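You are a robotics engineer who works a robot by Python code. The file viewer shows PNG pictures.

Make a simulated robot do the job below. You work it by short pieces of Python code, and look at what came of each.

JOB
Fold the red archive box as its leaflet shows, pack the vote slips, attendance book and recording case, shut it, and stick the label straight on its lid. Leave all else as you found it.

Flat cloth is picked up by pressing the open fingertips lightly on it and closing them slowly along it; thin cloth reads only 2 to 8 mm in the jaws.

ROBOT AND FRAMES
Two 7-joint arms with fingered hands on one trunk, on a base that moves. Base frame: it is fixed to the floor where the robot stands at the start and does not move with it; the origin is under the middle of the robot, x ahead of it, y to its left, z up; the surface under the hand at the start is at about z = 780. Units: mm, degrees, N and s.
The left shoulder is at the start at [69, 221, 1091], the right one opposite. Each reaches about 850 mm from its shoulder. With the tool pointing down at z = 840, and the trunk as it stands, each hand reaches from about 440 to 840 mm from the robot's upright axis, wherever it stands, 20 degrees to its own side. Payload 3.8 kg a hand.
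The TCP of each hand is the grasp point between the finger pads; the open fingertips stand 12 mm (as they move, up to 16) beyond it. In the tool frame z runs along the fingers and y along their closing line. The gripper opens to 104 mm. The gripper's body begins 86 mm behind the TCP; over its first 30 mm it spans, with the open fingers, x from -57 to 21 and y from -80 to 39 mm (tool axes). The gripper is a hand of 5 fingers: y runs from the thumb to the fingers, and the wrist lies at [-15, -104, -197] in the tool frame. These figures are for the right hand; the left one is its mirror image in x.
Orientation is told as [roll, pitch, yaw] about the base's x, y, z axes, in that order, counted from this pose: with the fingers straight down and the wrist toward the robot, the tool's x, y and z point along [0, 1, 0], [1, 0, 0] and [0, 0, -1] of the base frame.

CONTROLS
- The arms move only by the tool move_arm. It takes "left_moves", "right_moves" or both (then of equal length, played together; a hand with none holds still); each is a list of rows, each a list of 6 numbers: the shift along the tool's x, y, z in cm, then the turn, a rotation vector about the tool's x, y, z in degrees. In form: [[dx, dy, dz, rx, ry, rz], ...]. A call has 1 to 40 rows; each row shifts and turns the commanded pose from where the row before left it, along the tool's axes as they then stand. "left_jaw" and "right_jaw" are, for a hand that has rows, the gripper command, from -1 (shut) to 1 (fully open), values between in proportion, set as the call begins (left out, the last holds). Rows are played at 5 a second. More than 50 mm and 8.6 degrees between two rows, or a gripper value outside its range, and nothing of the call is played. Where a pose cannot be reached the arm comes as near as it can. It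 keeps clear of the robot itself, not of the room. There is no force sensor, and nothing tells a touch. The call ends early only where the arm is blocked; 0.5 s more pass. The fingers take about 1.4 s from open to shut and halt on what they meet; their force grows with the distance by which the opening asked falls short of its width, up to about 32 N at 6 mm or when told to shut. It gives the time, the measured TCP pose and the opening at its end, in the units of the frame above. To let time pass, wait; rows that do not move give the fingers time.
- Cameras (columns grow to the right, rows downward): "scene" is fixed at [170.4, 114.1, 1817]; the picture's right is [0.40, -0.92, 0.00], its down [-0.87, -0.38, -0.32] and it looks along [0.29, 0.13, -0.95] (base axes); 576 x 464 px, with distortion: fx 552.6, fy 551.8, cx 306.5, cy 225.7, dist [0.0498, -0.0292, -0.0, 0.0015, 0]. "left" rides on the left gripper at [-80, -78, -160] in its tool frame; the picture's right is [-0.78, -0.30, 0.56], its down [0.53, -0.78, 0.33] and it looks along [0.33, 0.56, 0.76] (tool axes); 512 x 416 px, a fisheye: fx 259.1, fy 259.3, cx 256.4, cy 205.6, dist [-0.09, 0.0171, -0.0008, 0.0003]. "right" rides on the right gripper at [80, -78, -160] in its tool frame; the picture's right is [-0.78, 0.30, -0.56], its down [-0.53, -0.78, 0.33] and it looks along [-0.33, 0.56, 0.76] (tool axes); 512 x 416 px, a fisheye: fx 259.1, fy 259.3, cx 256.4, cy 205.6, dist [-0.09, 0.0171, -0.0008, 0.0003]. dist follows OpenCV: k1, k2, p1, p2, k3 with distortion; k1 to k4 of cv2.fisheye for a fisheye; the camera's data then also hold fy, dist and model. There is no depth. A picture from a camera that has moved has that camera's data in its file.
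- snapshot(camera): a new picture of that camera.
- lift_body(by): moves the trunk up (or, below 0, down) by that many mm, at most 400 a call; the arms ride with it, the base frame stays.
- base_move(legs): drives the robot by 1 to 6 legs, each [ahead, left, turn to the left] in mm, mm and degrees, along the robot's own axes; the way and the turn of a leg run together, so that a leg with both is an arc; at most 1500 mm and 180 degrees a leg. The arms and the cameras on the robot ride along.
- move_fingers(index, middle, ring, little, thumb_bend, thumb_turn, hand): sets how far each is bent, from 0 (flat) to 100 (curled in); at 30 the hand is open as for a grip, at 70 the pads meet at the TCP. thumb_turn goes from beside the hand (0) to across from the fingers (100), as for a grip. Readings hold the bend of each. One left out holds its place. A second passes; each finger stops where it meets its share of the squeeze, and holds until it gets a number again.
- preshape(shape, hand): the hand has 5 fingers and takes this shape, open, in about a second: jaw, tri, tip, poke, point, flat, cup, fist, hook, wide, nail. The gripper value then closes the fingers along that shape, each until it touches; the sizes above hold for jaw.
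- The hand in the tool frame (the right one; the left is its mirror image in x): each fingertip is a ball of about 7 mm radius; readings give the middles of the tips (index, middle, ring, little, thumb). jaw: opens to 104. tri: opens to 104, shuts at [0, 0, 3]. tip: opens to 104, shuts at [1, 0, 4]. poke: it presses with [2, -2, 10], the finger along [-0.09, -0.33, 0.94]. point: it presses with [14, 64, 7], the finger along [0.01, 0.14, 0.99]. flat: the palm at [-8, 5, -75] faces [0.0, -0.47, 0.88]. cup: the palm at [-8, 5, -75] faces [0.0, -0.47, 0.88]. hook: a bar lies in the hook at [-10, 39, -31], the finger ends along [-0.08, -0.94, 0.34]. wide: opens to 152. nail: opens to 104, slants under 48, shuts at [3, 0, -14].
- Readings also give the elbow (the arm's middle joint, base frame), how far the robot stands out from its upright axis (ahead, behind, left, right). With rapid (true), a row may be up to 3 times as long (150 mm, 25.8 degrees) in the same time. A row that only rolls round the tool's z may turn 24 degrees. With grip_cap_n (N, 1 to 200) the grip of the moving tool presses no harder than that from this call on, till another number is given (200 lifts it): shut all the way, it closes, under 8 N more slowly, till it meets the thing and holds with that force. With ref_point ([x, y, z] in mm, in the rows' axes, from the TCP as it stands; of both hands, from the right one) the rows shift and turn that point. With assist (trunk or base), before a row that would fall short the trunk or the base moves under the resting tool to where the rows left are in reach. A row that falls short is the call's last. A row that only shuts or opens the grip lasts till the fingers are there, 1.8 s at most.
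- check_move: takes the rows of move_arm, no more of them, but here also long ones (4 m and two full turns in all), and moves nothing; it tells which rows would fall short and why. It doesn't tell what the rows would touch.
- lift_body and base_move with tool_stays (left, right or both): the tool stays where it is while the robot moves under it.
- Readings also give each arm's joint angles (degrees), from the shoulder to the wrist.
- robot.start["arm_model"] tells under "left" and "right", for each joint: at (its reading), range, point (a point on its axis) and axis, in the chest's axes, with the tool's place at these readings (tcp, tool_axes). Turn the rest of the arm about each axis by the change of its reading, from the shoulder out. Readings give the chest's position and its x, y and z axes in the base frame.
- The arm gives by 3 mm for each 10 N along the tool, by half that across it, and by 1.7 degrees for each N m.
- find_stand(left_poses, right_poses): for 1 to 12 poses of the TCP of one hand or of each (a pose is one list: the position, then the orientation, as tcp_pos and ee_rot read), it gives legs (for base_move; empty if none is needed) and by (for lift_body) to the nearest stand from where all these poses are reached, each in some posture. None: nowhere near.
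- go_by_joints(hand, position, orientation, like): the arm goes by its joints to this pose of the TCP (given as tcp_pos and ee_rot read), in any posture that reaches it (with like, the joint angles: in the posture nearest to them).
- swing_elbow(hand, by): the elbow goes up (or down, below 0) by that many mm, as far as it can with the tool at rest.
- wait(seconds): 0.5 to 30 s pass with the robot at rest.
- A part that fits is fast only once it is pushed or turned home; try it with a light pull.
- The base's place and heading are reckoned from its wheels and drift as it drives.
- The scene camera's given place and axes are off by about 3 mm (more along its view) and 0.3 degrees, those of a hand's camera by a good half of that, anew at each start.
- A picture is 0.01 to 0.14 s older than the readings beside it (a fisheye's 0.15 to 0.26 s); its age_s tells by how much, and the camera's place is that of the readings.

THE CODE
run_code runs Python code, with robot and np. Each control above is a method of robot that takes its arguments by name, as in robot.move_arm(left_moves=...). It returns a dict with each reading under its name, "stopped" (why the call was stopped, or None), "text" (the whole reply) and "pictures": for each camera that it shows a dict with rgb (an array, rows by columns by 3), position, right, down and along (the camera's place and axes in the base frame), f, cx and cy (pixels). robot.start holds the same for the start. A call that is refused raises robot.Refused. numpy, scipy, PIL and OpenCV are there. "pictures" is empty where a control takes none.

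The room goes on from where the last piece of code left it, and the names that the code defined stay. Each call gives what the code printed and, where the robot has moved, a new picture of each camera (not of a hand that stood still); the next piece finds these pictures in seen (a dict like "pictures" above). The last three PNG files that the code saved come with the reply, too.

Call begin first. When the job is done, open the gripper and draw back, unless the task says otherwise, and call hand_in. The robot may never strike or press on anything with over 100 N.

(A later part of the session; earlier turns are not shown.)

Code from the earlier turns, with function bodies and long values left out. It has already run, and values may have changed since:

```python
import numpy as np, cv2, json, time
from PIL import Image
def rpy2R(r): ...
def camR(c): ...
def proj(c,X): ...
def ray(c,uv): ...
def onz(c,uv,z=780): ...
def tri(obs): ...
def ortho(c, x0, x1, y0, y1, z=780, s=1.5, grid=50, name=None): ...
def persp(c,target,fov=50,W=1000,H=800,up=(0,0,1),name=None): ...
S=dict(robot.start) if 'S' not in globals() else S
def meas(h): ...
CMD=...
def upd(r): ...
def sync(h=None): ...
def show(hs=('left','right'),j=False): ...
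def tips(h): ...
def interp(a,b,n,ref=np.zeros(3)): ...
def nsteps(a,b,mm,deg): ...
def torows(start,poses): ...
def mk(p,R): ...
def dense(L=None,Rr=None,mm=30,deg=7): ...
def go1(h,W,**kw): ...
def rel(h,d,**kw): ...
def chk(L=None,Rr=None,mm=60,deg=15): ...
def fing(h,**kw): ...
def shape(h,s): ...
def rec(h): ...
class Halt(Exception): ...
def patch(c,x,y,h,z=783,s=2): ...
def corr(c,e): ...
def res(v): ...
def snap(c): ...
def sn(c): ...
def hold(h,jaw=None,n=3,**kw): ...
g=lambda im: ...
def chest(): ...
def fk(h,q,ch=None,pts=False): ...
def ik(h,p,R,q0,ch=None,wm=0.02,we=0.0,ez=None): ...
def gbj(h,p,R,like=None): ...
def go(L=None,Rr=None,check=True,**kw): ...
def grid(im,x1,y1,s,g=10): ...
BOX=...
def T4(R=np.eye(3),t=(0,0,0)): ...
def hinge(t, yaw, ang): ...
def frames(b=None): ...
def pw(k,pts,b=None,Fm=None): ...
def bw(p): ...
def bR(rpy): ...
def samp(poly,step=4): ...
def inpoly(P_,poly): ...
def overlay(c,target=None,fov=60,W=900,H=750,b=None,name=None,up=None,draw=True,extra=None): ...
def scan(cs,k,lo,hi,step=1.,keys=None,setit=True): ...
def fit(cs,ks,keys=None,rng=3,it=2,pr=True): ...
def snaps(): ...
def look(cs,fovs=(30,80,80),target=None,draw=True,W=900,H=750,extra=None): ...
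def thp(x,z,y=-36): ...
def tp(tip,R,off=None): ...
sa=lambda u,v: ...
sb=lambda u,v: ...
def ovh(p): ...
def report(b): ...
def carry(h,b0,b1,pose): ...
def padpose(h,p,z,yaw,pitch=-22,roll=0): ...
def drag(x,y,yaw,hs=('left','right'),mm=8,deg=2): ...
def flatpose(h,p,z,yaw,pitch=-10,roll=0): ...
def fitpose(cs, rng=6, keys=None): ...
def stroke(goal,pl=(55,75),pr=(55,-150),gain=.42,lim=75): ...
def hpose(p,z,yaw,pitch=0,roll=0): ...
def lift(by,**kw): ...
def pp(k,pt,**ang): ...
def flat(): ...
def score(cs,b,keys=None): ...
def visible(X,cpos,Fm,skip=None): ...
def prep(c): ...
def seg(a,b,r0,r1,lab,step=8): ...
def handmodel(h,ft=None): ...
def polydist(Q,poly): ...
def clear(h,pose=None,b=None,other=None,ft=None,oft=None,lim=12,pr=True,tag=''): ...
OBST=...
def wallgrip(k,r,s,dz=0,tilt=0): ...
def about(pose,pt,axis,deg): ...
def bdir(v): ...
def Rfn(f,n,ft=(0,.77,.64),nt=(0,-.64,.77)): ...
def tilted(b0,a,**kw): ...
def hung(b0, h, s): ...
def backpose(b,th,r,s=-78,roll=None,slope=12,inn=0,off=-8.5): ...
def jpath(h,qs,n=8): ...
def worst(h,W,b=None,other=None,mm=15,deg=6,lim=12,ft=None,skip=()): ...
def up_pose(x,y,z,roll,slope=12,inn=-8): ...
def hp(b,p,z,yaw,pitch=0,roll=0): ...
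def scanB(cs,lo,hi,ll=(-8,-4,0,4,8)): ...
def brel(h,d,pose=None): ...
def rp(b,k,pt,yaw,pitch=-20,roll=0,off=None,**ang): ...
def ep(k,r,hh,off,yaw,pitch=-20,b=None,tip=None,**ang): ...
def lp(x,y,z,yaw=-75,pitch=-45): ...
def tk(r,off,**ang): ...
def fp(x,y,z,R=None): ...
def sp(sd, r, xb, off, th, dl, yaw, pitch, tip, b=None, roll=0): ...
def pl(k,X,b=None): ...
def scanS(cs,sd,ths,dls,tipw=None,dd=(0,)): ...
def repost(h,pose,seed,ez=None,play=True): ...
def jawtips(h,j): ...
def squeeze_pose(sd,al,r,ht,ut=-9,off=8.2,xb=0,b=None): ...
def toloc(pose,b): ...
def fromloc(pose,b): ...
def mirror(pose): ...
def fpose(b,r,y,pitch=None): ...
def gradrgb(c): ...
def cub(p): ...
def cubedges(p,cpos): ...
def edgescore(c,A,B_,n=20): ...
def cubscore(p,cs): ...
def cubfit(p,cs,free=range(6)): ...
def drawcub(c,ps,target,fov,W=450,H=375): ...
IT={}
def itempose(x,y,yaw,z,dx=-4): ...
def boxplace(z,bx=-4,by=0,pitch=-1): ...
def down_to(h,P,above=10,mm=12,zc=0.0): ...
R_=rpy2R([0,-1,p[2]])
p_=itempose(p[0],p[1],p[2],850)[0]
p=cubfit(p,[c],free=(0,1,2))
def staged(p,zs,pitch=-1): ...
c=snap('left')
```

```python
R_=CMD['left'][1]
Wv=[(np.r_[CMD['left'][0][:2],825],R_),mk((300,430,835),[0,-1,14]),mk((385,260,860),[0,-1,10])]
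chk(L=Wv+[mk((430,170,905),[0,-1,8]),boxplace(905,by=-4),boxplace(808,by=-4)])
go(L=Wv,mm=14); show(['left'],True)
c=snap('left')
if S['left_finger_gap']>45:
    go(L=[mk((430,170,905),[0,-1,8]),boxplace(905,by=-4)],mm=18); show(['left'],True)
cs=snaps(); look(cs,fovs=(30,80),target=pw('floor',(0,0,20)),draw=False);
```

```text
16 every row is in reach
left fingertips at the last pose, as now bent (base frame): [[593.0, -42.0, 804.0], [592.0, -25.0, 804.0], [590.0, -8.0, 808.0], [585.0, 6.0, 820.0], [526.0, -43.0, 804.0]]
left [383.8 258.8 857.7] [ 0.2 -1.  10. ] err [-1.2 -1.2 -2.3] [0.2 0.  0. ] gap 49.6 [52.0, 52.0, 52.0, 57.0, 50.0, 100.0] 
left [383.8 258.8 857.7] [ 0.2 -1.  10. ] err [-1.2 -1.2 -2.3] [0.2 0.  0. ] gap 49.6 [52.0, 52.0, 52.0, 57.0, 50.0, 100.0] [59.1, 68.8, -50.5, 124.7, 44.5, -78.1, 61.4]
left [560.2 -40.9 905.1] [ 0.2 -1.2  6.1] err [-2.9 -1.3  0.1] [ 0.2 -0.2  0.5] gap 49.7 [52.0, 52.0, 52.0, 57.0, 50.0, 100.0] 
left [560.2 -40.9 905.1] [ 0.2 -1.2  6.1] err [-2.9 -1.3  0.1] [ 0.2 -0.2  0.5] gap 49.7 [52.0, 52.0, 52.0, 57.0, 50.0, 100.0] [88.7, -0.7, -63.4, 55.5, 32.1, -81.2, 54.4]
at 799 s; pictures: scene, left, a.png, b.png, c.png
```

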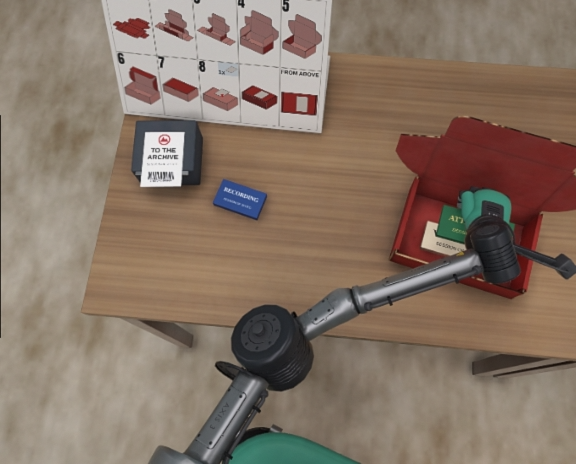

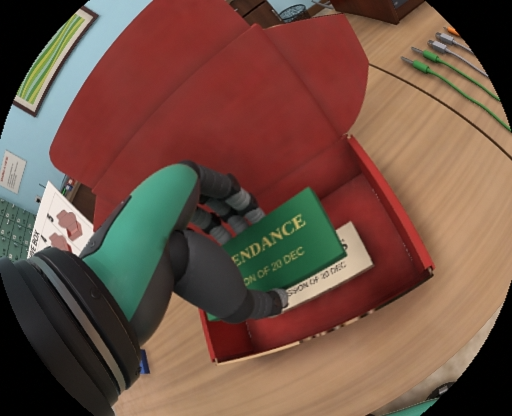

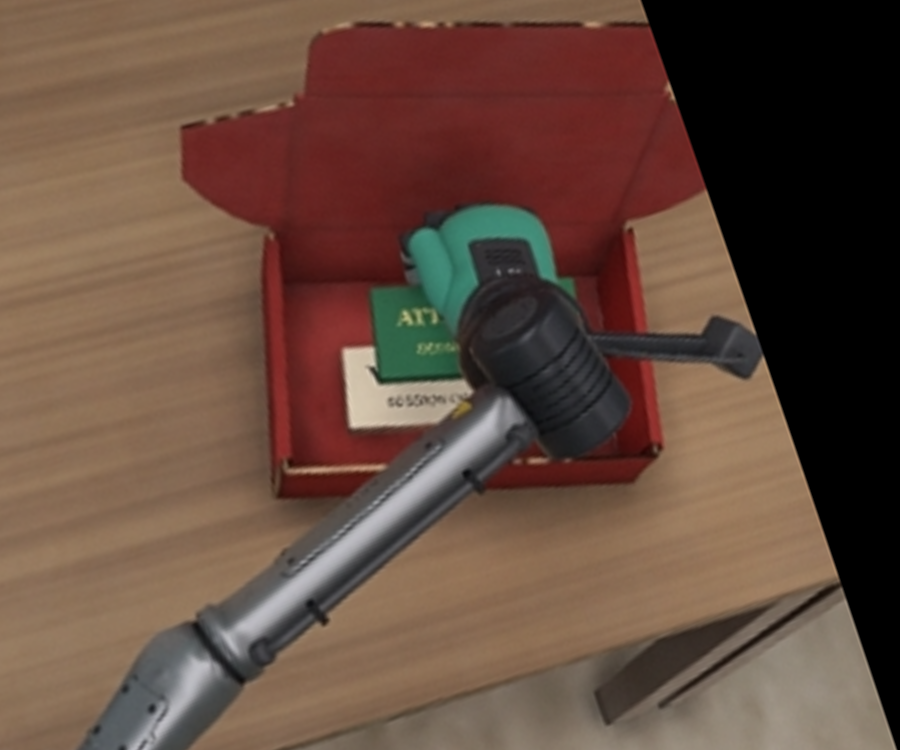

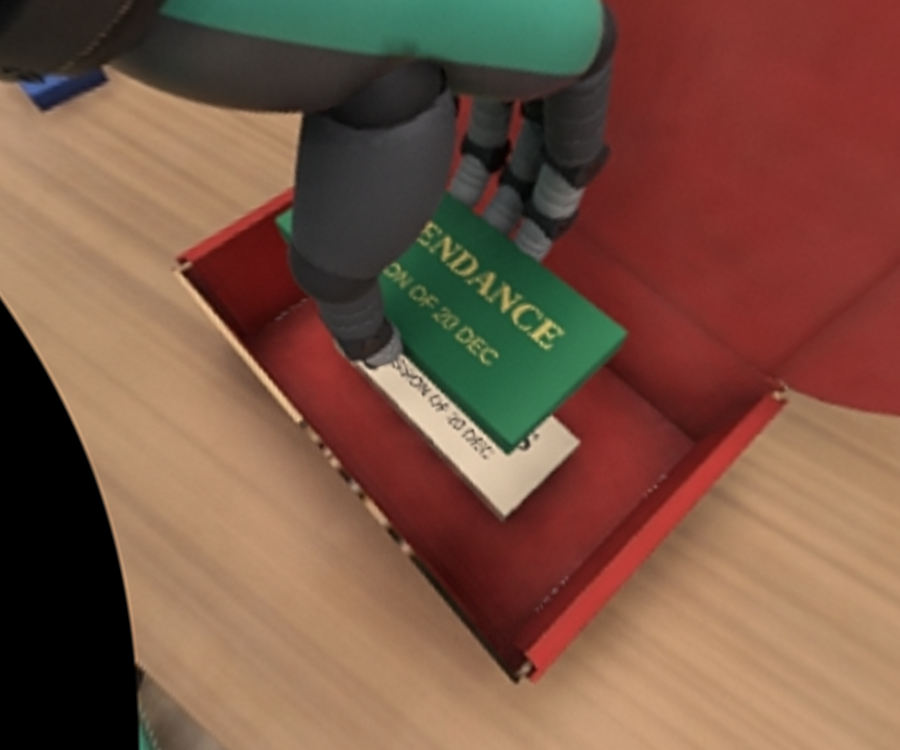

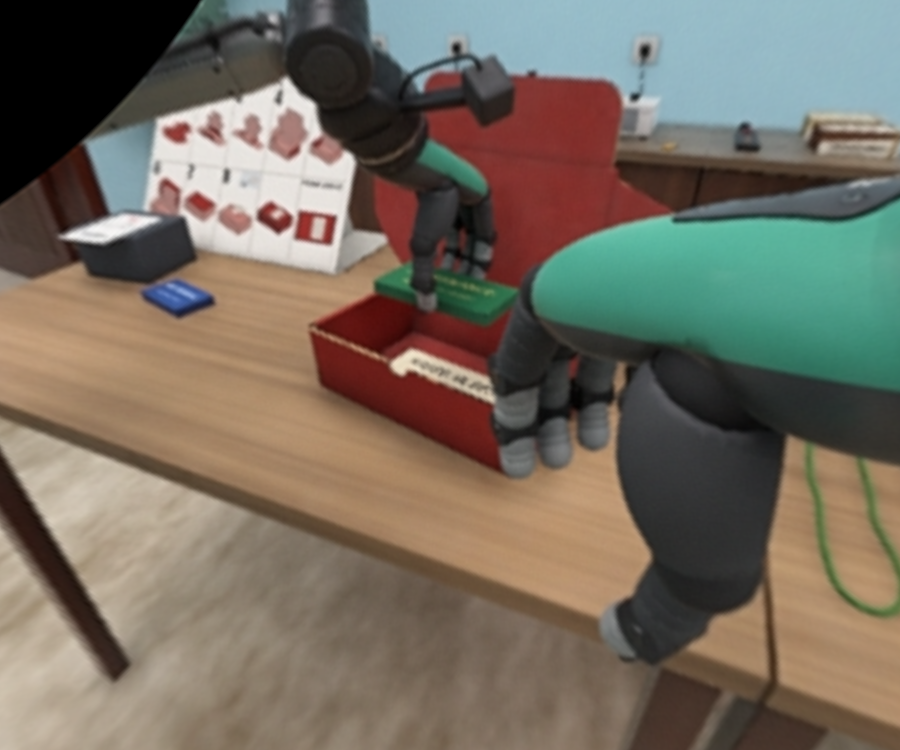

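```python
go(L=[boxplace(818,bx=-3,by=-4)],mm=12); go(L=[boxplace(805.5,bx=-3,by=-4)],mm=4)
hold('left',0.3); hold('left',n=2); show(['left'])
go(L=[boxplace(905,bx=-3,by=-4)],mm=15)
c0=snap('left'); persp(c0,pw('floor',(0,0,20)),fov=70,name='b.png')
p=IT['rec'].copy(); p[:3]=(480,397,4)
Wv=[mk((450,170,905),[0,-1,5]),(itempose(p[0],p[1],p[2],870)[0],rpy2R([0,-1,p[2]]))]
worst('left',Wv,lim=40)
go(L=Wv,lj=0.55,mm=25); show(['left'],True)
c=snap('left'); p=cubfit(p,[c],free=(0,1,2)); print(p.round(1)); cRc=c
Image.fromarray(drawcub(c,[p],(p[0],p[1],790),70,900,750)).save('a.png')
clear('left',itempose(p[0],p[1],p[2],791),lim=50);
```

```text
left [562.4 -38.4 818.2] [ 0.3 -1.   5.4] err [-1.7  1.1  0.2] [ 0.3  0.  -0.2] gap 49.6 [52.0, 52.0, 52.0, 57.0, 50.0, 100.0] 
left [562.6 -38.7 810. ] [ 0.1 -1.3  5.5] err [-1.5  0.8  4.5] [ 0.1 -0.3 -0.1] gap 49.6 [52.0, 52.0, 52.0, 57.0, 50.0, 100.0] 
left [561.9 -38.4 804.1] [ 0.2 -1.2  5.5] err [-2.2  1.1 -1.4] [ 0.2 -0.2 -0.1] gap 67.2 [44.0, 44.0, 44.0, 44.0, 45.0, 99.0] 
left [562.8 -41.5 904.8] [ 0.1 -1.   5.5] err [-1.3 -2.  -0.2] [ 0.1  0.  -0.1] gap 67.2 [44.0, 44.0, 44.0, 44.0, 45.0, 99.0] 
left 32 steps; nearest: {'lid': (28, 'middle', 0), 'iL': (39, 'middletip', 7), 'SL': (39, 'middletip', 7)}
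left [477.6 396.4 870.2] [-0.1 -1.   4.3] err [-2.7  3.4  0.2] [-0.1 -0.   0.3] gap 79.2 [39.0, 39.0, 39.0, 40.0, 40.0, 99.0] 
left [477.6 396.4 870.2] [-0.1 -1.   4.3] err [-2.7  3.4  0.2] [-0.1 -0.   0.3] gap 79.2 [39.0, 39.0, 39.0, 40.0, 40.0, 99.0] [64.0, 67.8, -46.7, 93.3, 60.8, -63.2, 26.3]
[483.2 400.8   3.8  56.9  95.1  12.3]
 l table:middletip 0,thumbtip 0,indextip 1 | slips:thumb 36,thumbtip 37 | rec:thumbtip 8,thumb 12,index 22 | disp:palm 34,little 35
at 811 s; pictures: scene, left, b.png, a.png
```

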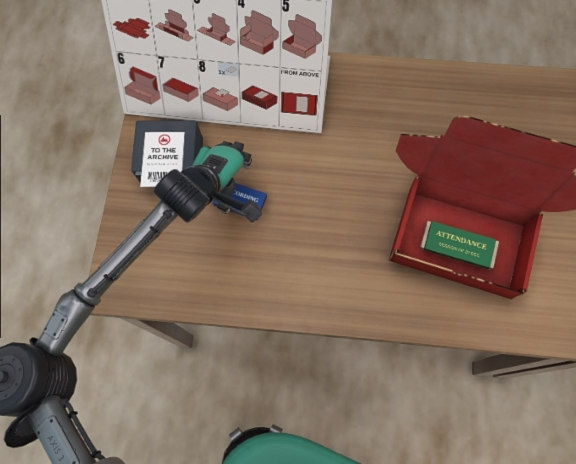

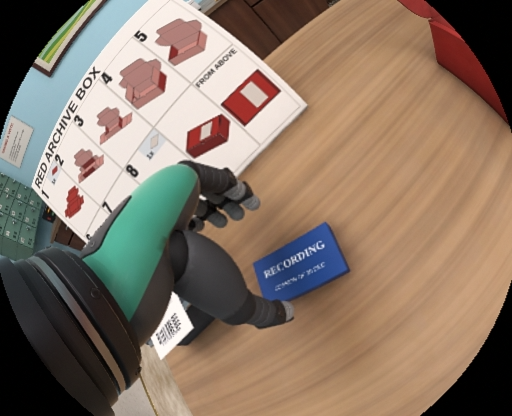

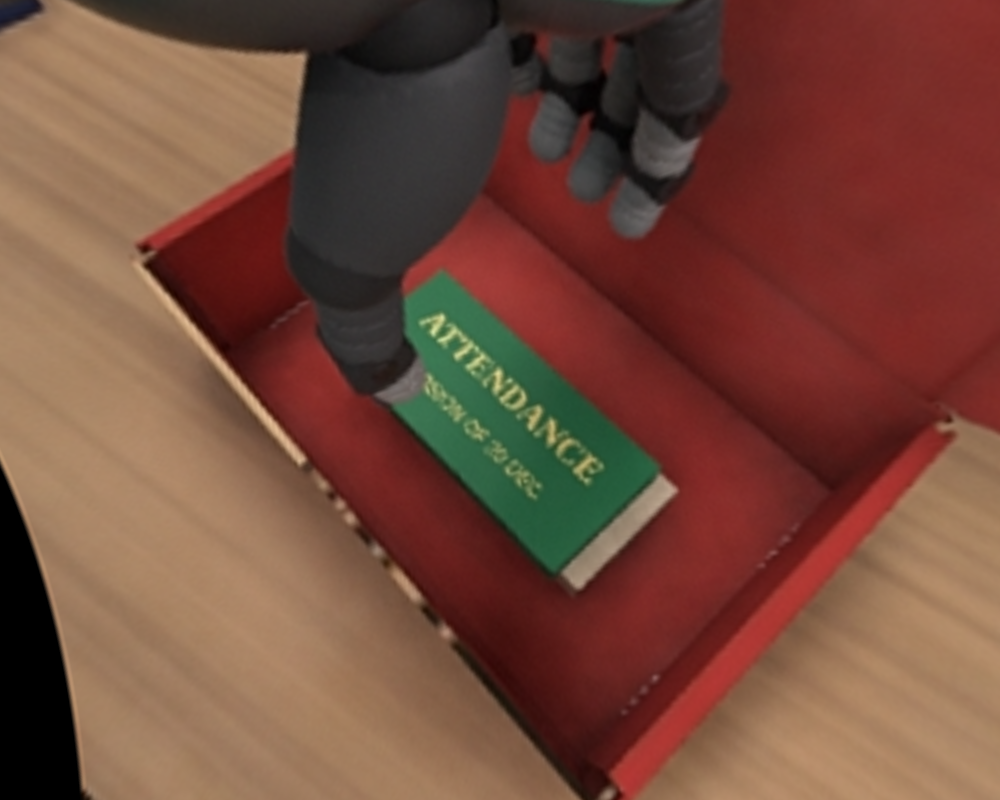

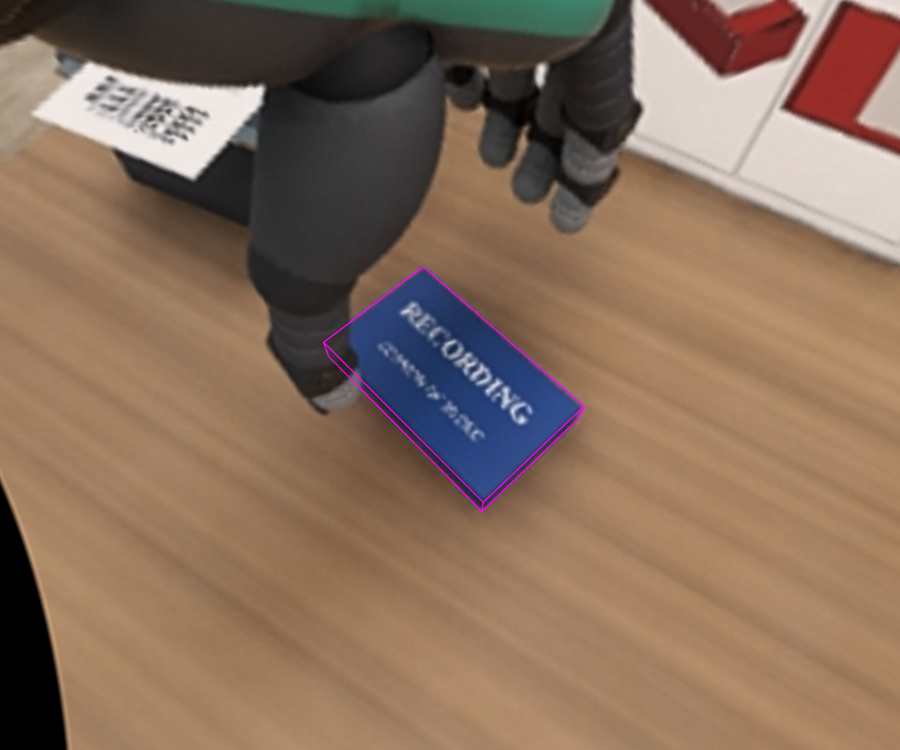

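```python
p0=p.copy(); p[:3]=(482.5,397.5,3.8); q=staged(p,[835,812,802,790.5]); print(tips('left'))
```

```text
left [479.7 393.8 836.5] [ 0.  -1.1  3.8] err [-3.1  0.3  1.5] [ 0.  -0.1  0. ] gap 79.2 [39.0, 39.0, 39.0, 40.0, 40.0, 99.0] 
835 [481.1 396.7   4.5] 160
left [480.2 393.7 813.4] [ 0.  -1.1  3.8] err [-4.7  0.4  1.4] [ 0.  -0.1  0. ] gap 79.2 [39.0, 39.0, 39.0, 40.0, 40.0, 99.0] 
812 [480.6 396.3   4.8] 137
left [483.2 392.9 800.8] [ 0.  -1.1  3.8] err [-2.9 -0.3 -1.2] [ 0.  -0.1  0. ] gap 79.2 [39.0, 39.0, 39.0, 40.0, 40.0, 99.0] 
802 [482.1 397.6   4.3] 135
left [483.  394.4 791.2] [ 0.  -1.1  3.9] err [-1.8  0.7  0.7] [ 0.  -0.1  0.1] gap 79.1 [39.0, 39.0, 39.0, 40.0, 40.0, 99.0] 
790.5 [482.4 396.4   3.9] 151
[[530.9 391.2 788.3]
 [529.3 408.7 787.7]
 [529.3 425.7 792. ]
 [526.5 439.1 806. ]
 [436.1 391.2 786.3]]
at 816 s; pictures: scene, left, a.png
```

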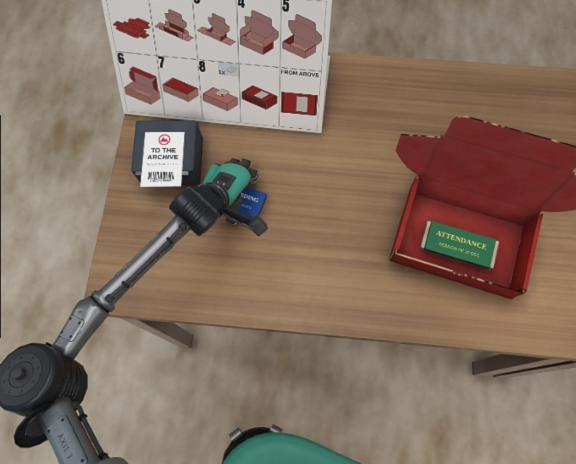

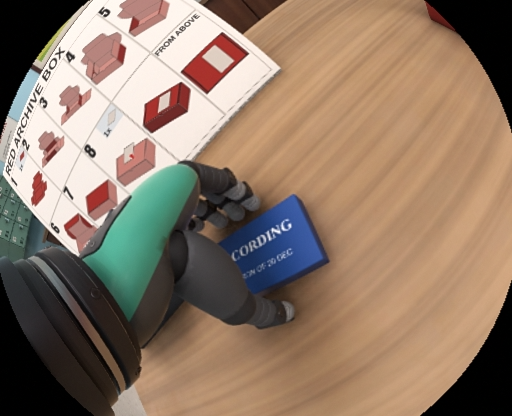

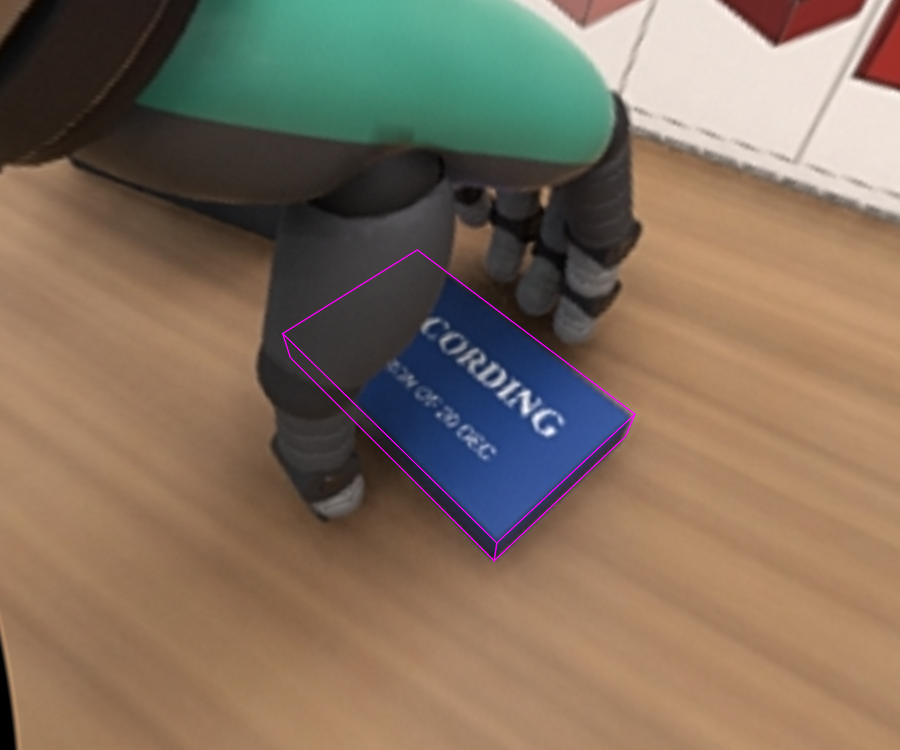

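```python
hold('left',-0.3,grip_cap_n=14); hold('left'); show(['left'])
rel('left',[0,0,10],mm=4); rel('left',[0,-40,30],mm=12)
if S['left_finger_gap']>44:
    go(L=[mk((450,200,905),[0,-1,5]),boxplace(905,bx=-4,by=-4)],mm=20); go(L=[boxplace(836,bx=-4,by=-4)],mm=12); show(['left'],True)
cs=snaps(); look(cs,fovs=(30,80),target=pw('floor',(0,0,20)),draw=False);
```

```text
left [482.6 393.2 792.3] [ 0.  -1.   3.9] err [-2.2 -0.5  1.8] [-0.   0.   0.1] gap 48.2 [52.0, 52.0, 52.0, 57.0, 51.0, 100.0] 
left [481.8 393.  802. ] [-0.1 -1.   3.8] err [-3.  -0.7  1.5] [-0.1 -0.  -0. ] gap 47.9 [52.0, 52.0, 52.0, 57.0, 51.0, 100.0] 
left [482.7 352.2 829.4] [ 0.  -1.   3.8] err [-2.1 -1.5 -1.1] [-0.  0.  0.] gap 47.9 [52.0, 52.0, 52.0, 57.0, 53.0, 100.0] 
left [557.6 -41.5 904.6] [ 0.1 -0.8  5.3] err [-5.5 -1.9 -0.4] [ 0.1  0.2 -0.3] gap 47.8 [52.0, 52.0, 52.0, 57.0, 52.0, 100.0] 
left [559.9 -39.7 835.2] [ 0.1 -0.9  5.3] err [-3.2 -0.1 -0.8] [ 0.1  0.1 -0.3] gap 47.8 [52.0, 52.0, 52.0, 57.0, 52.0, 100.0] 
left [559.9 -39.7 835.2] [ 0.1 -0.9  5.3] err [-3.2 -0.1 -0.8] [ 0.1  0.1 -0.3] gap 47.8 [52.0, 52.0, 52.0, 57.0, 52.0, 100.0] [82.5, 0.2, -66.2, 55.3, 29.3, -75.2, 56.7]
at 828 s; pictures: scene, left, a.png, b.png, c.png
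```

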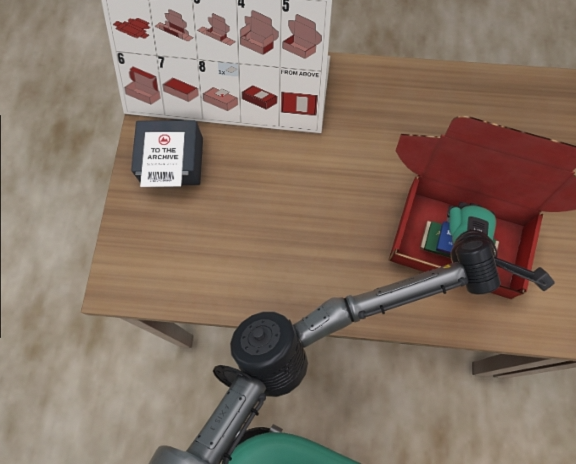

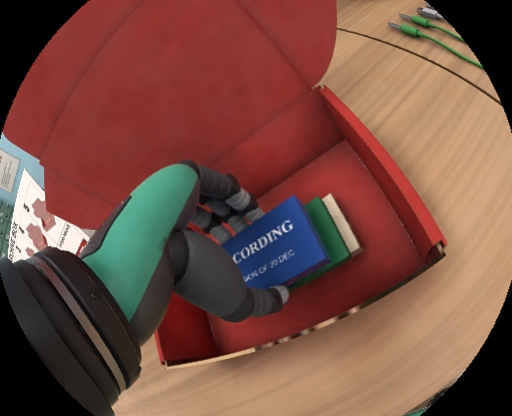

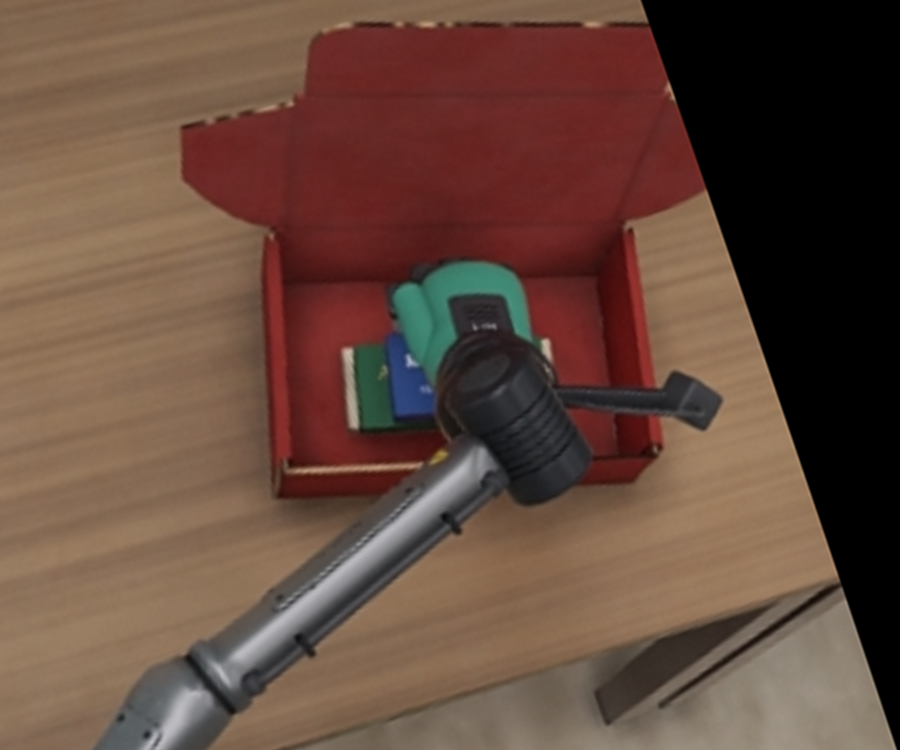

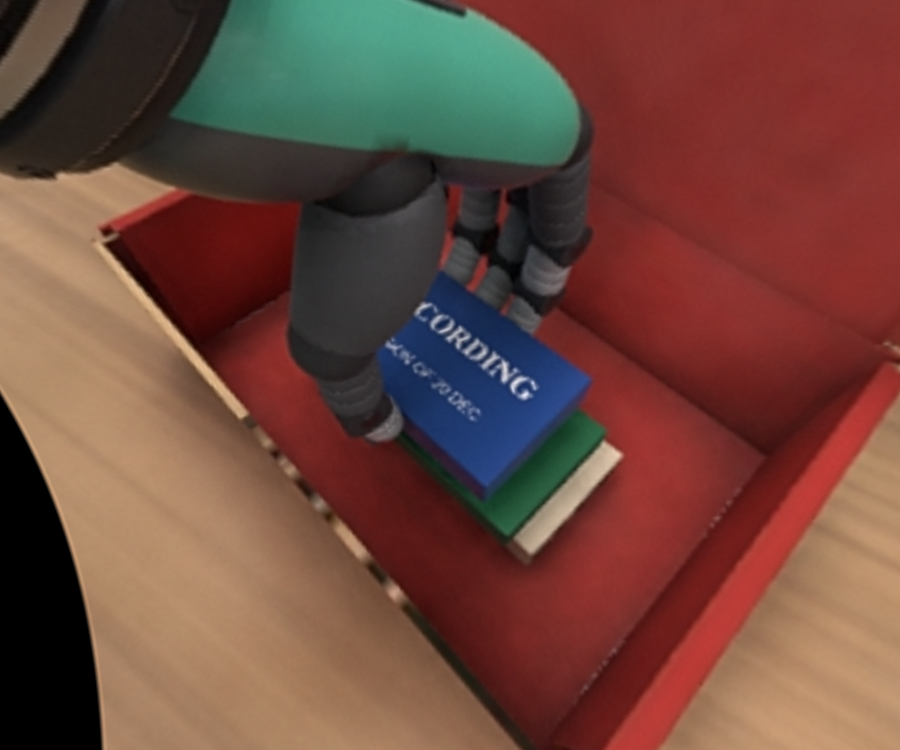

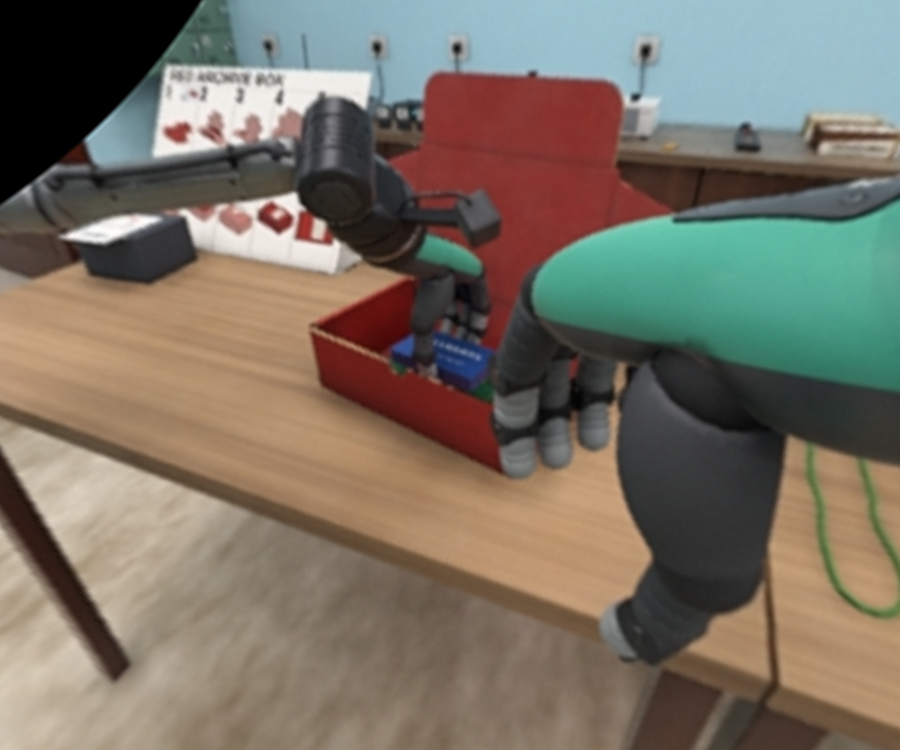

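```python
go(L=[boxplace(826,bx=-3,by=-3)],mm=4); go(L=[boxplace(822,bx=-3,by=-3)],mm=4)
hold('left',0.3); hold('left',n=2,grip_cap_n=200); show(['left'])
go(L=[boxplace(910,bx=-3,by=-3)],mm=15)
c0=snap('left'); persp(c0,pw('floor',(0,0,20)),fov=70,name='b.png')
go(L=[mk((420,170,950),[0,-10,-20])],mm=25); show(j=True)
cs=snaps(); fit(cs,['x','y','yaw','F','B','lid'])
overlay(cs[0],pw('floor',(0,0,60)),fov=30,name='a.png'); overlay(cs[1],pw('floor',(0,0,60)),fov=70,name='c.png');
```

```text
left [561.1 -41.4 825.9] [ 0.2 -0.8  5.4] err [-2.9 -2.9 -0.1] [ 0.2  0.2 -0.2] gap 47.8 [52.0, 52.0, 52.0, 57.0, 52.0, 100.0] 
left [561.5 -40.2 824.3] [ 0.1 -0.9  5.3] err [-2.5 -1.7  2.3] [ 0.1  0.1 -0.3] gap 48.1 [52.0, 52.0, 52.0, 57.0, 52.0, 100.0] 
left [560.8 -40.7 822.4] [ 0.1 -0.9  5.3] err [-3.2 -2.2  0.4] [ 0.1  0.1 -0.3] gap 68.8 [44.0, 44.0, 44.0, 46.0, 44.0, 99.0] 
left [560.8 -41.6 909.7] [ 0.1 -0.9  5.3] err [-3.2 -3.1 -0.3] [ 0.1  0.1 -0.3] gap 68.8 [44.0, 44.0, 44.0, 46.0, 44.0, 99.0] 
left [417.2 172.3 949.6] [  0.4 -10.2 -20. ] err [-2.8  2.3 -0.4] [ 0.3 -0.3  0.1] gap 68.8 [44.0, 44.0, 44.0, 46.0, 44.0, 99.0] 
left [417.2 172.3 949.6] [  0.4 -10.2 -20. ] err [-2.8  2.3 -0.4] [ 0.3 -0.3  0.1] gap 68.8 [44.0, 44.0, 44.0, 46.0, 44.0, 99.0] [67.9, 59.9, -46.0, 121.3, 56.7, -70.2, 33.7]
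right [ 341.6 -288.1  962. ] [-0.1 -9.8 60. ] err [1.2 0.2 0.8] [-0.1  0.  -0. ] gap 53.6 [49.0, 49.0, 49.0, 49.0, 51.0, 100.0] [98.8, 88.7, -79.1, 111.2, 123.2, -60.8, -43.6]
{'x': 567.4, 'y': -31.4, 'yaw': 5.4, 'F': 85.4, 'B': 87.3, 'lid': -1.3} 1263
at 836 s; pictures: scene, left, b.png, a.png, c.png
```

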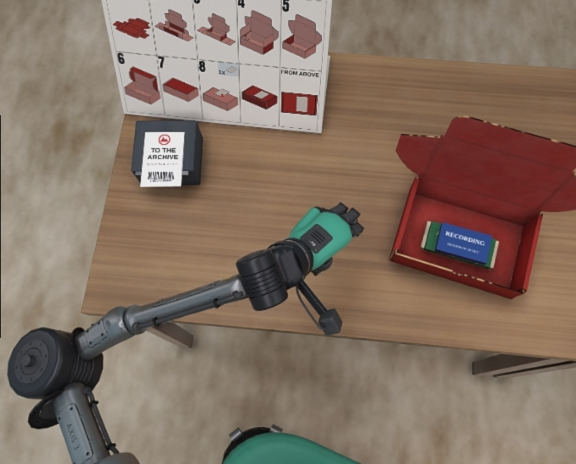

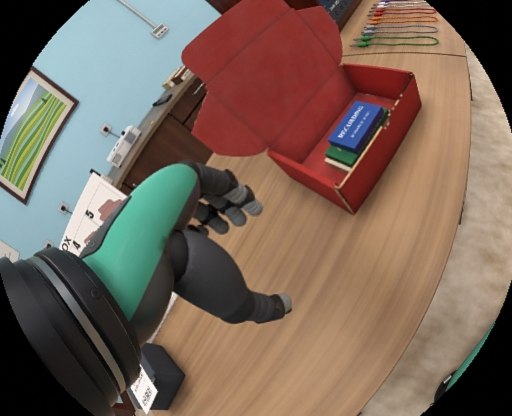

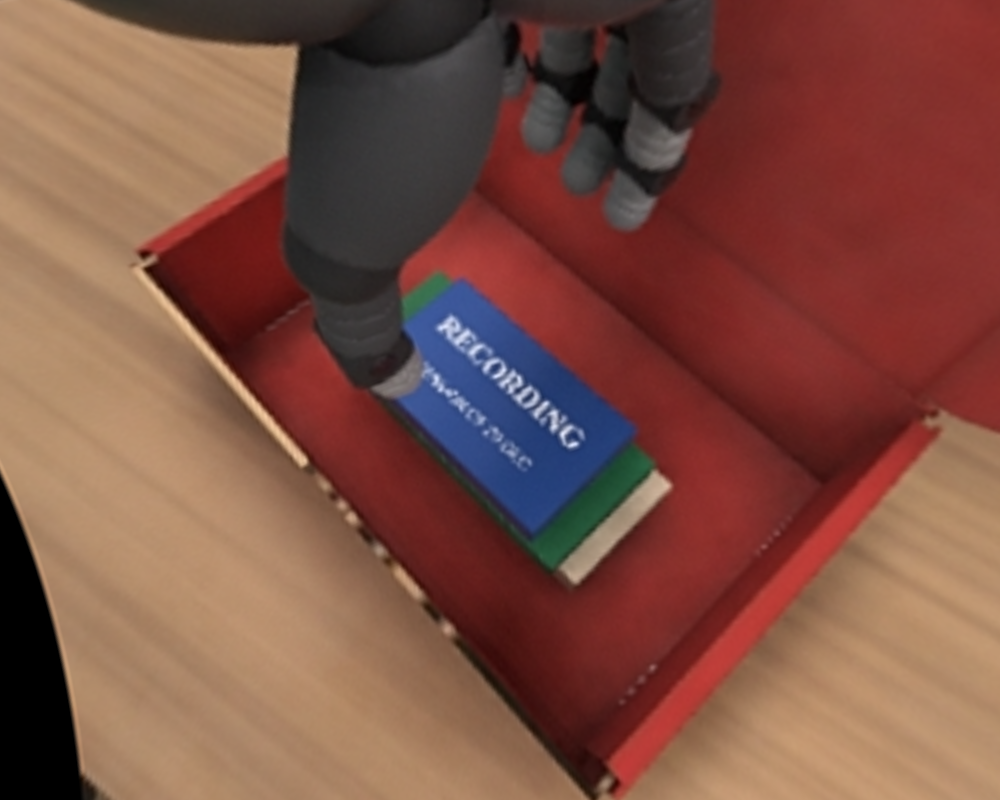

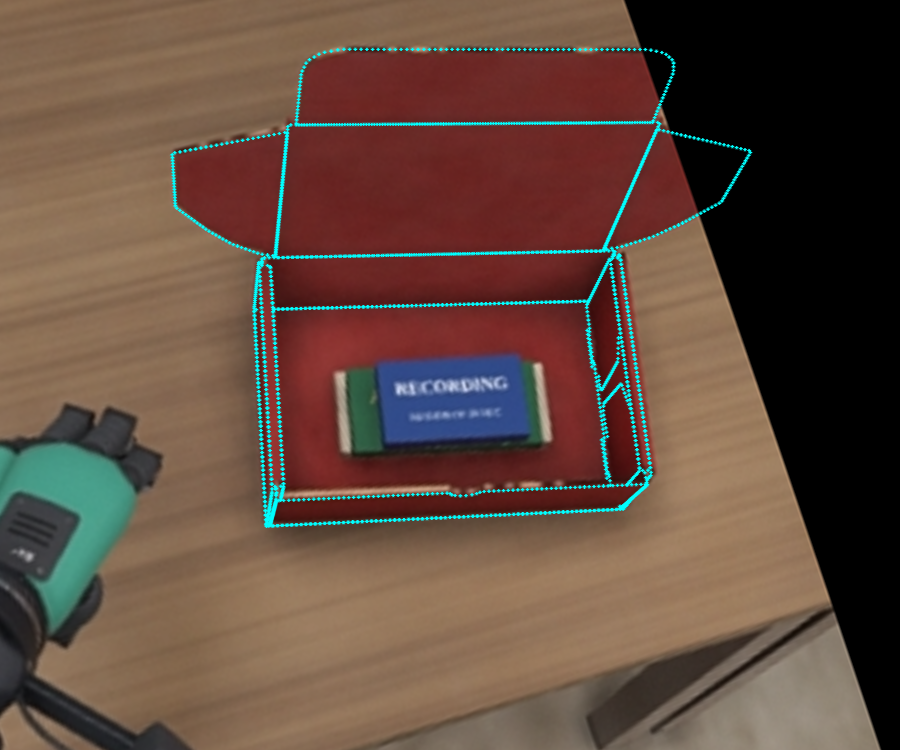

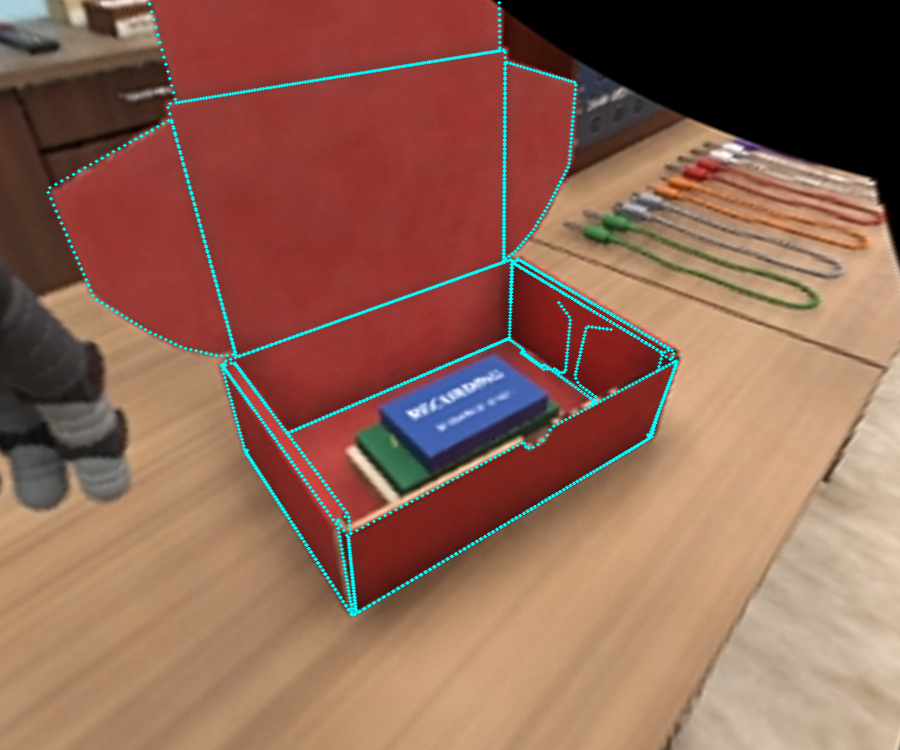

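```python
for k in ('slips','rec'): OBST.pop(k,None)
go(L=[mk((350,210,950),[0,-10,-20])],mm=25)
r=upd(robot.base_move(legs=[[130,0,0]])); print(S['robot x, y, heading'])
r=upd(robot.lift_body(by=100)); sync(); show(j=True); print(chest()[0])
cs=snaps()
b0=dict(BOX)
for c in cs: fit([c],['x','y','yaw']); BOX.update(b0)
```

```text
left [348.8 207.3 949.6] [  0.2 -10.  -20.3] err [-1.2 -2.7 -0.4] [ 0.2 -0.1 -0.3] gap 68.8 [44.0, 44.0, 44.0, 46.0, 44.0, 99.0] 
[1.2, 0.1, -0.0]
left [ 479.3  210.2 1047.4] [  0.   -9.9 -20.1] err [0. 0. 0.] [0. 0. 0.] gap 68.8 [44.0, 44.0, 44.0, 46.0, 44.0, 99.0] [43.8, 68.5, -29.7, 128.3, 60.7, -67.5, 30.0]
right [ 472.7 -288.3 1061.2] [ 0.  -9.8 60.1] err [0. 0. 0.] [0. 0. 0.] gap 53.6 [49.0, 49.0, 49.0, 49.0, 51.0, 100.0] [57.2, 79.5, -42.1, 104.0, 116.3, -65.2, -42.3]
[  -4.    -1.  1203.3]
{'x': 567.7, 'y': -32.3, 'yaw': 5.4} 492
{'x': 566.6, 'y': -32.1, 'yaw': 5.7} 519
{'x': 566.5, 'y': -37.0, 'yaw': 5.6} 420
at 841 s; pictures: scene, right, left
```

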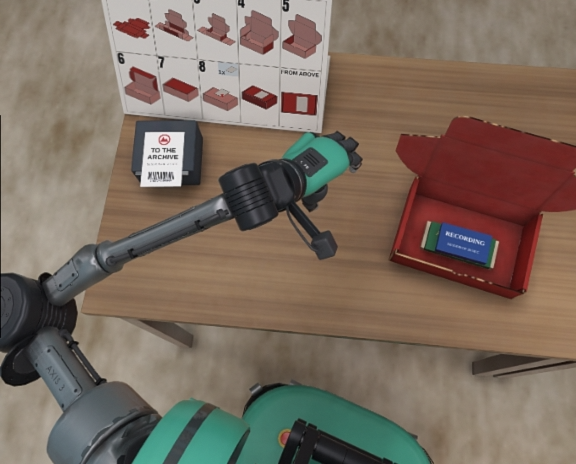

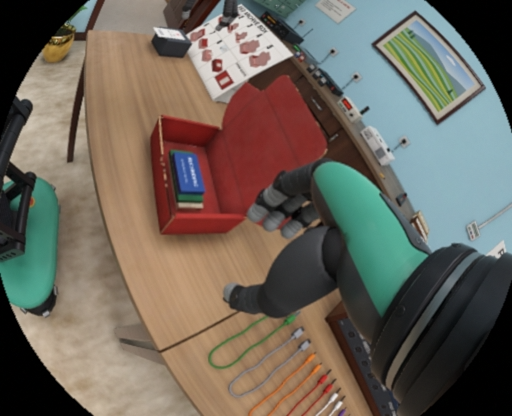

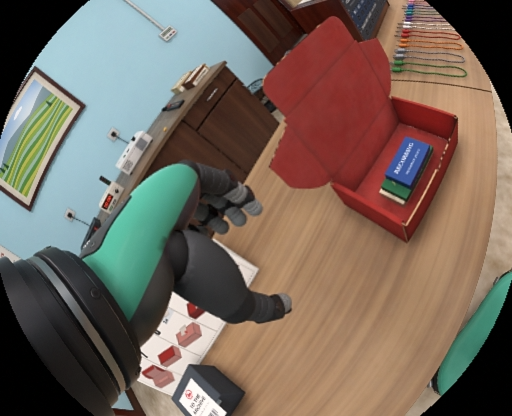

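```python
BOX.update(x=567.,y=-32.8,yaw=5.5); B5=dict(BOX)
shape('left','point'); print(np.array(S['left_fingertips']))
IL=np.array(S['left_fingertips'][0])
def wingpose(sd,r,s,off,phi,lam,tip,yaw=0,pitch=0,b=None):
    b={**(b or B5)}; b['w'+sd]=phi; b['lid']=b['lid']+lam
    X=pw('w'+sd,(r,-s if sd=='L' else s,off),b); R=rpy2R([0,pitch,b['yaw']+yaw])
    return (X-R@tip,R),b
HR=hp(B5,(6,-2),833,90); ftR=jawtips('right',-0.05)
clear('right',hp(B5,(6,-2),838,90),ft=ftR,lim=30)
q,e,m=ik('right',*HR,[64,48,-53,90,94,-72,-52]); print('hold',q.round(),e,m)
plan=[(50,98,-20,0,0),(50,98,-8.5,0,0),(50,98,-8.5,10,5),(50,98,-8.5,25,9),(48,98,-8.5,45,9),(46,98,-8.5,70,6),(44,98,-8.5,90,2),(43,98,-8.5,107,0)]
q=np.array([80,40,-60,110,50,-80,40.])
for a in plan:
    P_,b=wingpose('L',*a,IL); q,e,m=ik('left',*P_,q); print(a,P_[0].round(),q.round(),round(e,1)); clear('left',P_,b,other=HR,oft=ftR,lim=20)
```

```text
[[-13.8  64.    0. ]
 [ 10.1  -8.  -53. ]
 [ 24.8 -10.4 -58.3]
 [ 37.4  -9.8 -63.2]
 [-18.3  32.7 -27.5]]
 r B:littletip 22,little 23 | lid:wrist 17,little 20,palm 20 | wR:wrist 20 | tuck:wrist 12
hold [ 67.  14. -63.  46.  93. -72. -75.] 0.0025215404085580147 36.80489532781723
(50, 98, -20, 0, 0) [592. 141. 950.] [ 80.  41. -80.  96.  47. -73.  63.] 0.0
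 l wL:index 2,thumbtip 5,indextip 12
(50, 98, -8.5, 0, 0) [581. 140. 951.] [ 81.  43. -81.  99.  47. -74.  65.] 0.0
 l wL:index -7,indextip 0,thumbtip 16
(50, 98, -8.5, 10, 5) [563. 139. 951.] [ 81.  45. -82. 103.  46. -75.  67.] 0.0
 l wL:index -4,indextip 0,thumbtip 15
(50, 98, -8.5, 25, 9) [544. 135. 950.] [ 81.  46. -83. 108.  46. -76.  70.] 0.0
 l wL:index -2,indextip 0,thumbtip 12
(48, 98, -8.5, 45, 9) [530. 125. 949.] [ 82.  46. -84. 110.  45. -77.  73.] 0.0
 l wL:index -1,indextip 0,thumbtip 9
(46, 98, -8.5, 70, 6) [525. 108. 950.] [ 84.  44. -86. 111.  45. -78.  76.] 0.0
 l wL:index -1,indextip 0,thumbtip 5
(44, 98, -8.5, 90, 2) [529.  93. 953.] [ 86.  41. -88. 109.  46. -79.  77.] 0.0
 l wL:index 0,indextip 0,thumbtip 6
(43, 98, -8.5, 107, 0) [534.  81. 954.] [ 87.  38. -88. 107.  47. -79.  78.] 0.0
 l wL:indextip 0,index 1,thumbtip 11
at 842 s; pictures: scene, left
```

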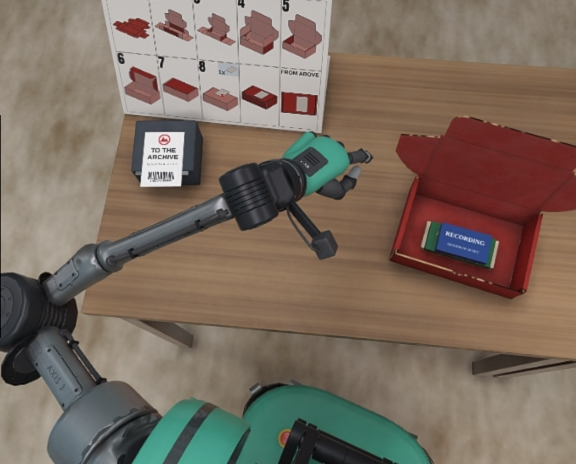

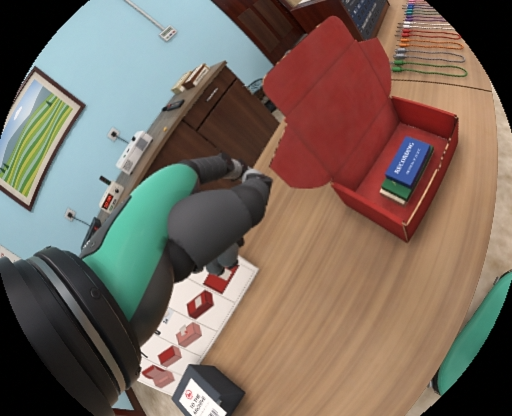

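```python
fing('left',thumb_bend=42,thumb_turn=100); print(np.array(S['left_fingertips'])); IL=np.array(S['left_fingertips'][0])
OBST['stack']=(frames(B5)['floor']@T4(t=(-5,0,45.3)),np.array([(-29,-48),(29,-48),(29,48),(-29,48.)]))
H0=hp(B5,(-10,-2),930,90); H1=hp(B5,(6,-2),850,90)
worst('right',[H0,H1],ft=ftR,lim=20); chk(Rr=[H0,H1,HR])
repost('right',mk((500,-150,960),[0,0,85]),[64,30,-53,80,94,-72,-60],ez=1030,play=False)
```

```text
[[-14.   61.5  -0.2]
 [ 10.1  -7.4 -57.1]
 [ 25.3 -10.4 -63.1]
 [ 37.  -10.8 -67.7]
 [ -0.1 -39.6   3.4]]
right 26 steps; nearest: {'tuck': (13, 'wrist', 25), 'stack': (13, 'indextip', 25)}
8 every row is in reach
right fingertips at the last pose, as now bent (base frame): [[565.0, -1.0, 830.0], [582.0, 0.0, 830.0], [598.0, 3.0, 834.0], [614.0, 6.0, 846.0], [578.0, -70.0, 831.0]]
target [ 47.2  33.2 -26.8  92.2  78.8 -93.9 -50.2] 0.0 21 elbow [ 224.3 -370.8 1031. ]
right 10 steps; nearest: {}
span [ 477.4 -276.7  960. ] [ 501.3 -150.  1050.8]
at 843 s; pictures: scene, left
```

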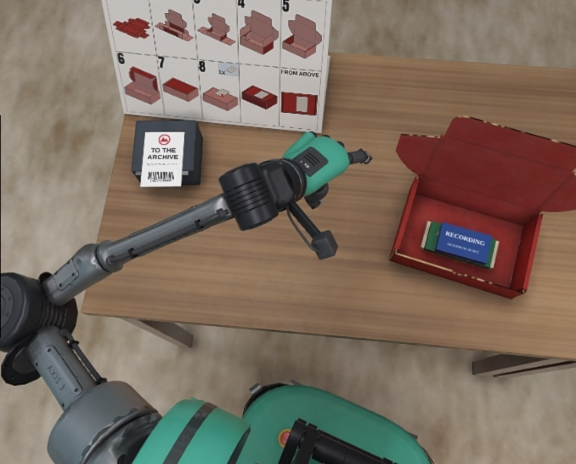

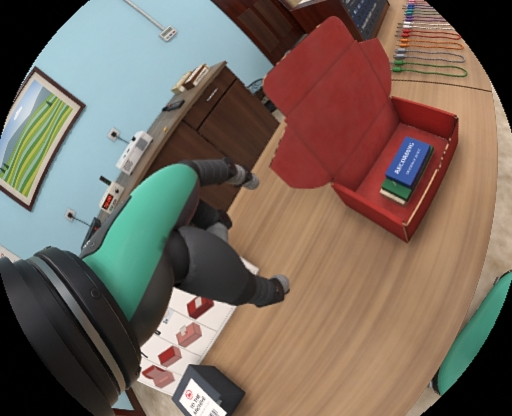

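```python
repost('right',mk((500,-150,960),[0,0,85]),[64,30,-53,80,94,-72,-60],ez=1050)
go(Rr=[H0],rj=-0.05); go(Rr=[H1],mm=15); show(j=True)
cs=snaps(); print(pl('floor',tips('right')))
look(cs,fovs=(30,80),target=pw('floor',(20,0,100)));
```

```text
target [ 50.8  38.3 -34.1  92.2  84.5 -88.7 -49.4] 0.0 26 elbow [ 224.7 -390.  1050.7]
right 9 steps; nearest: {}
span [ 477.6 -276.5  960. ] [ 500.4 -150.  1049.2]
right [ 499.6 -150.1  959.8] [ 0.  -0.1 84.9] err [-0.4 -0.1 -0.2] [ 0.1 -0.  -0.1] gap 53.6 [49.0, 49.0, 49.0, 49.0, 48.0, 100.0] [50.1, 38.2, -33.4, 92.5, 84.1, -88.8, -49.6]
right [558.6 -36.6 929.6] [ 0.   0.  95.6] err [ 1.4 -0.9 -0.4] [-0.  -0.   0.1] gap 48.6 [51.0, 51.0, 51.0, 51.0, 53.0, 100.0] 
right [574.  -34.6 852.4] [ 0.   0.  95.6] err [ 0.8 -0.4  2.4] [ 0.  -0.   0.1] gap 48.6 [51.0, 51.0, 51.0, 51.0, 53.0, 100.0] 
left [ 480.5  207.4 1050.6] [  0.1 -10.  -20.1] err [ 1.2 -2.8  3.2] [ 0.1 -0.1  0. ] gap 93.2 [29.0, 100.0, 100.0, 100.0, 41.0, 100.0] [43.8, 68.5, -29.7, 128.3, 60.5, -67.4, 30.1]
right [574.  -34.6 852.4] [ 0.   0.  95.6] err [ 0.8 -0.4  2.4] [ 0.  -0.   0.1] gap 48.6 [51.0, 51.0, 51.0, 51.0, 53.0, 100.0] [61.6, 10.2, -44.7, 48.9, 76.4, -80.9, -73.8]
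[[  0.4  29.   67.4]
 [ 17.2  29.3  67.7]
 [ 33.5  30.5  72. ]
 [ 50.   31.7  83.6]
 [  6.8 -34.5  68.9]]
at 849 s; pictures: scene, right, left, a.png, b.png, c.png
```

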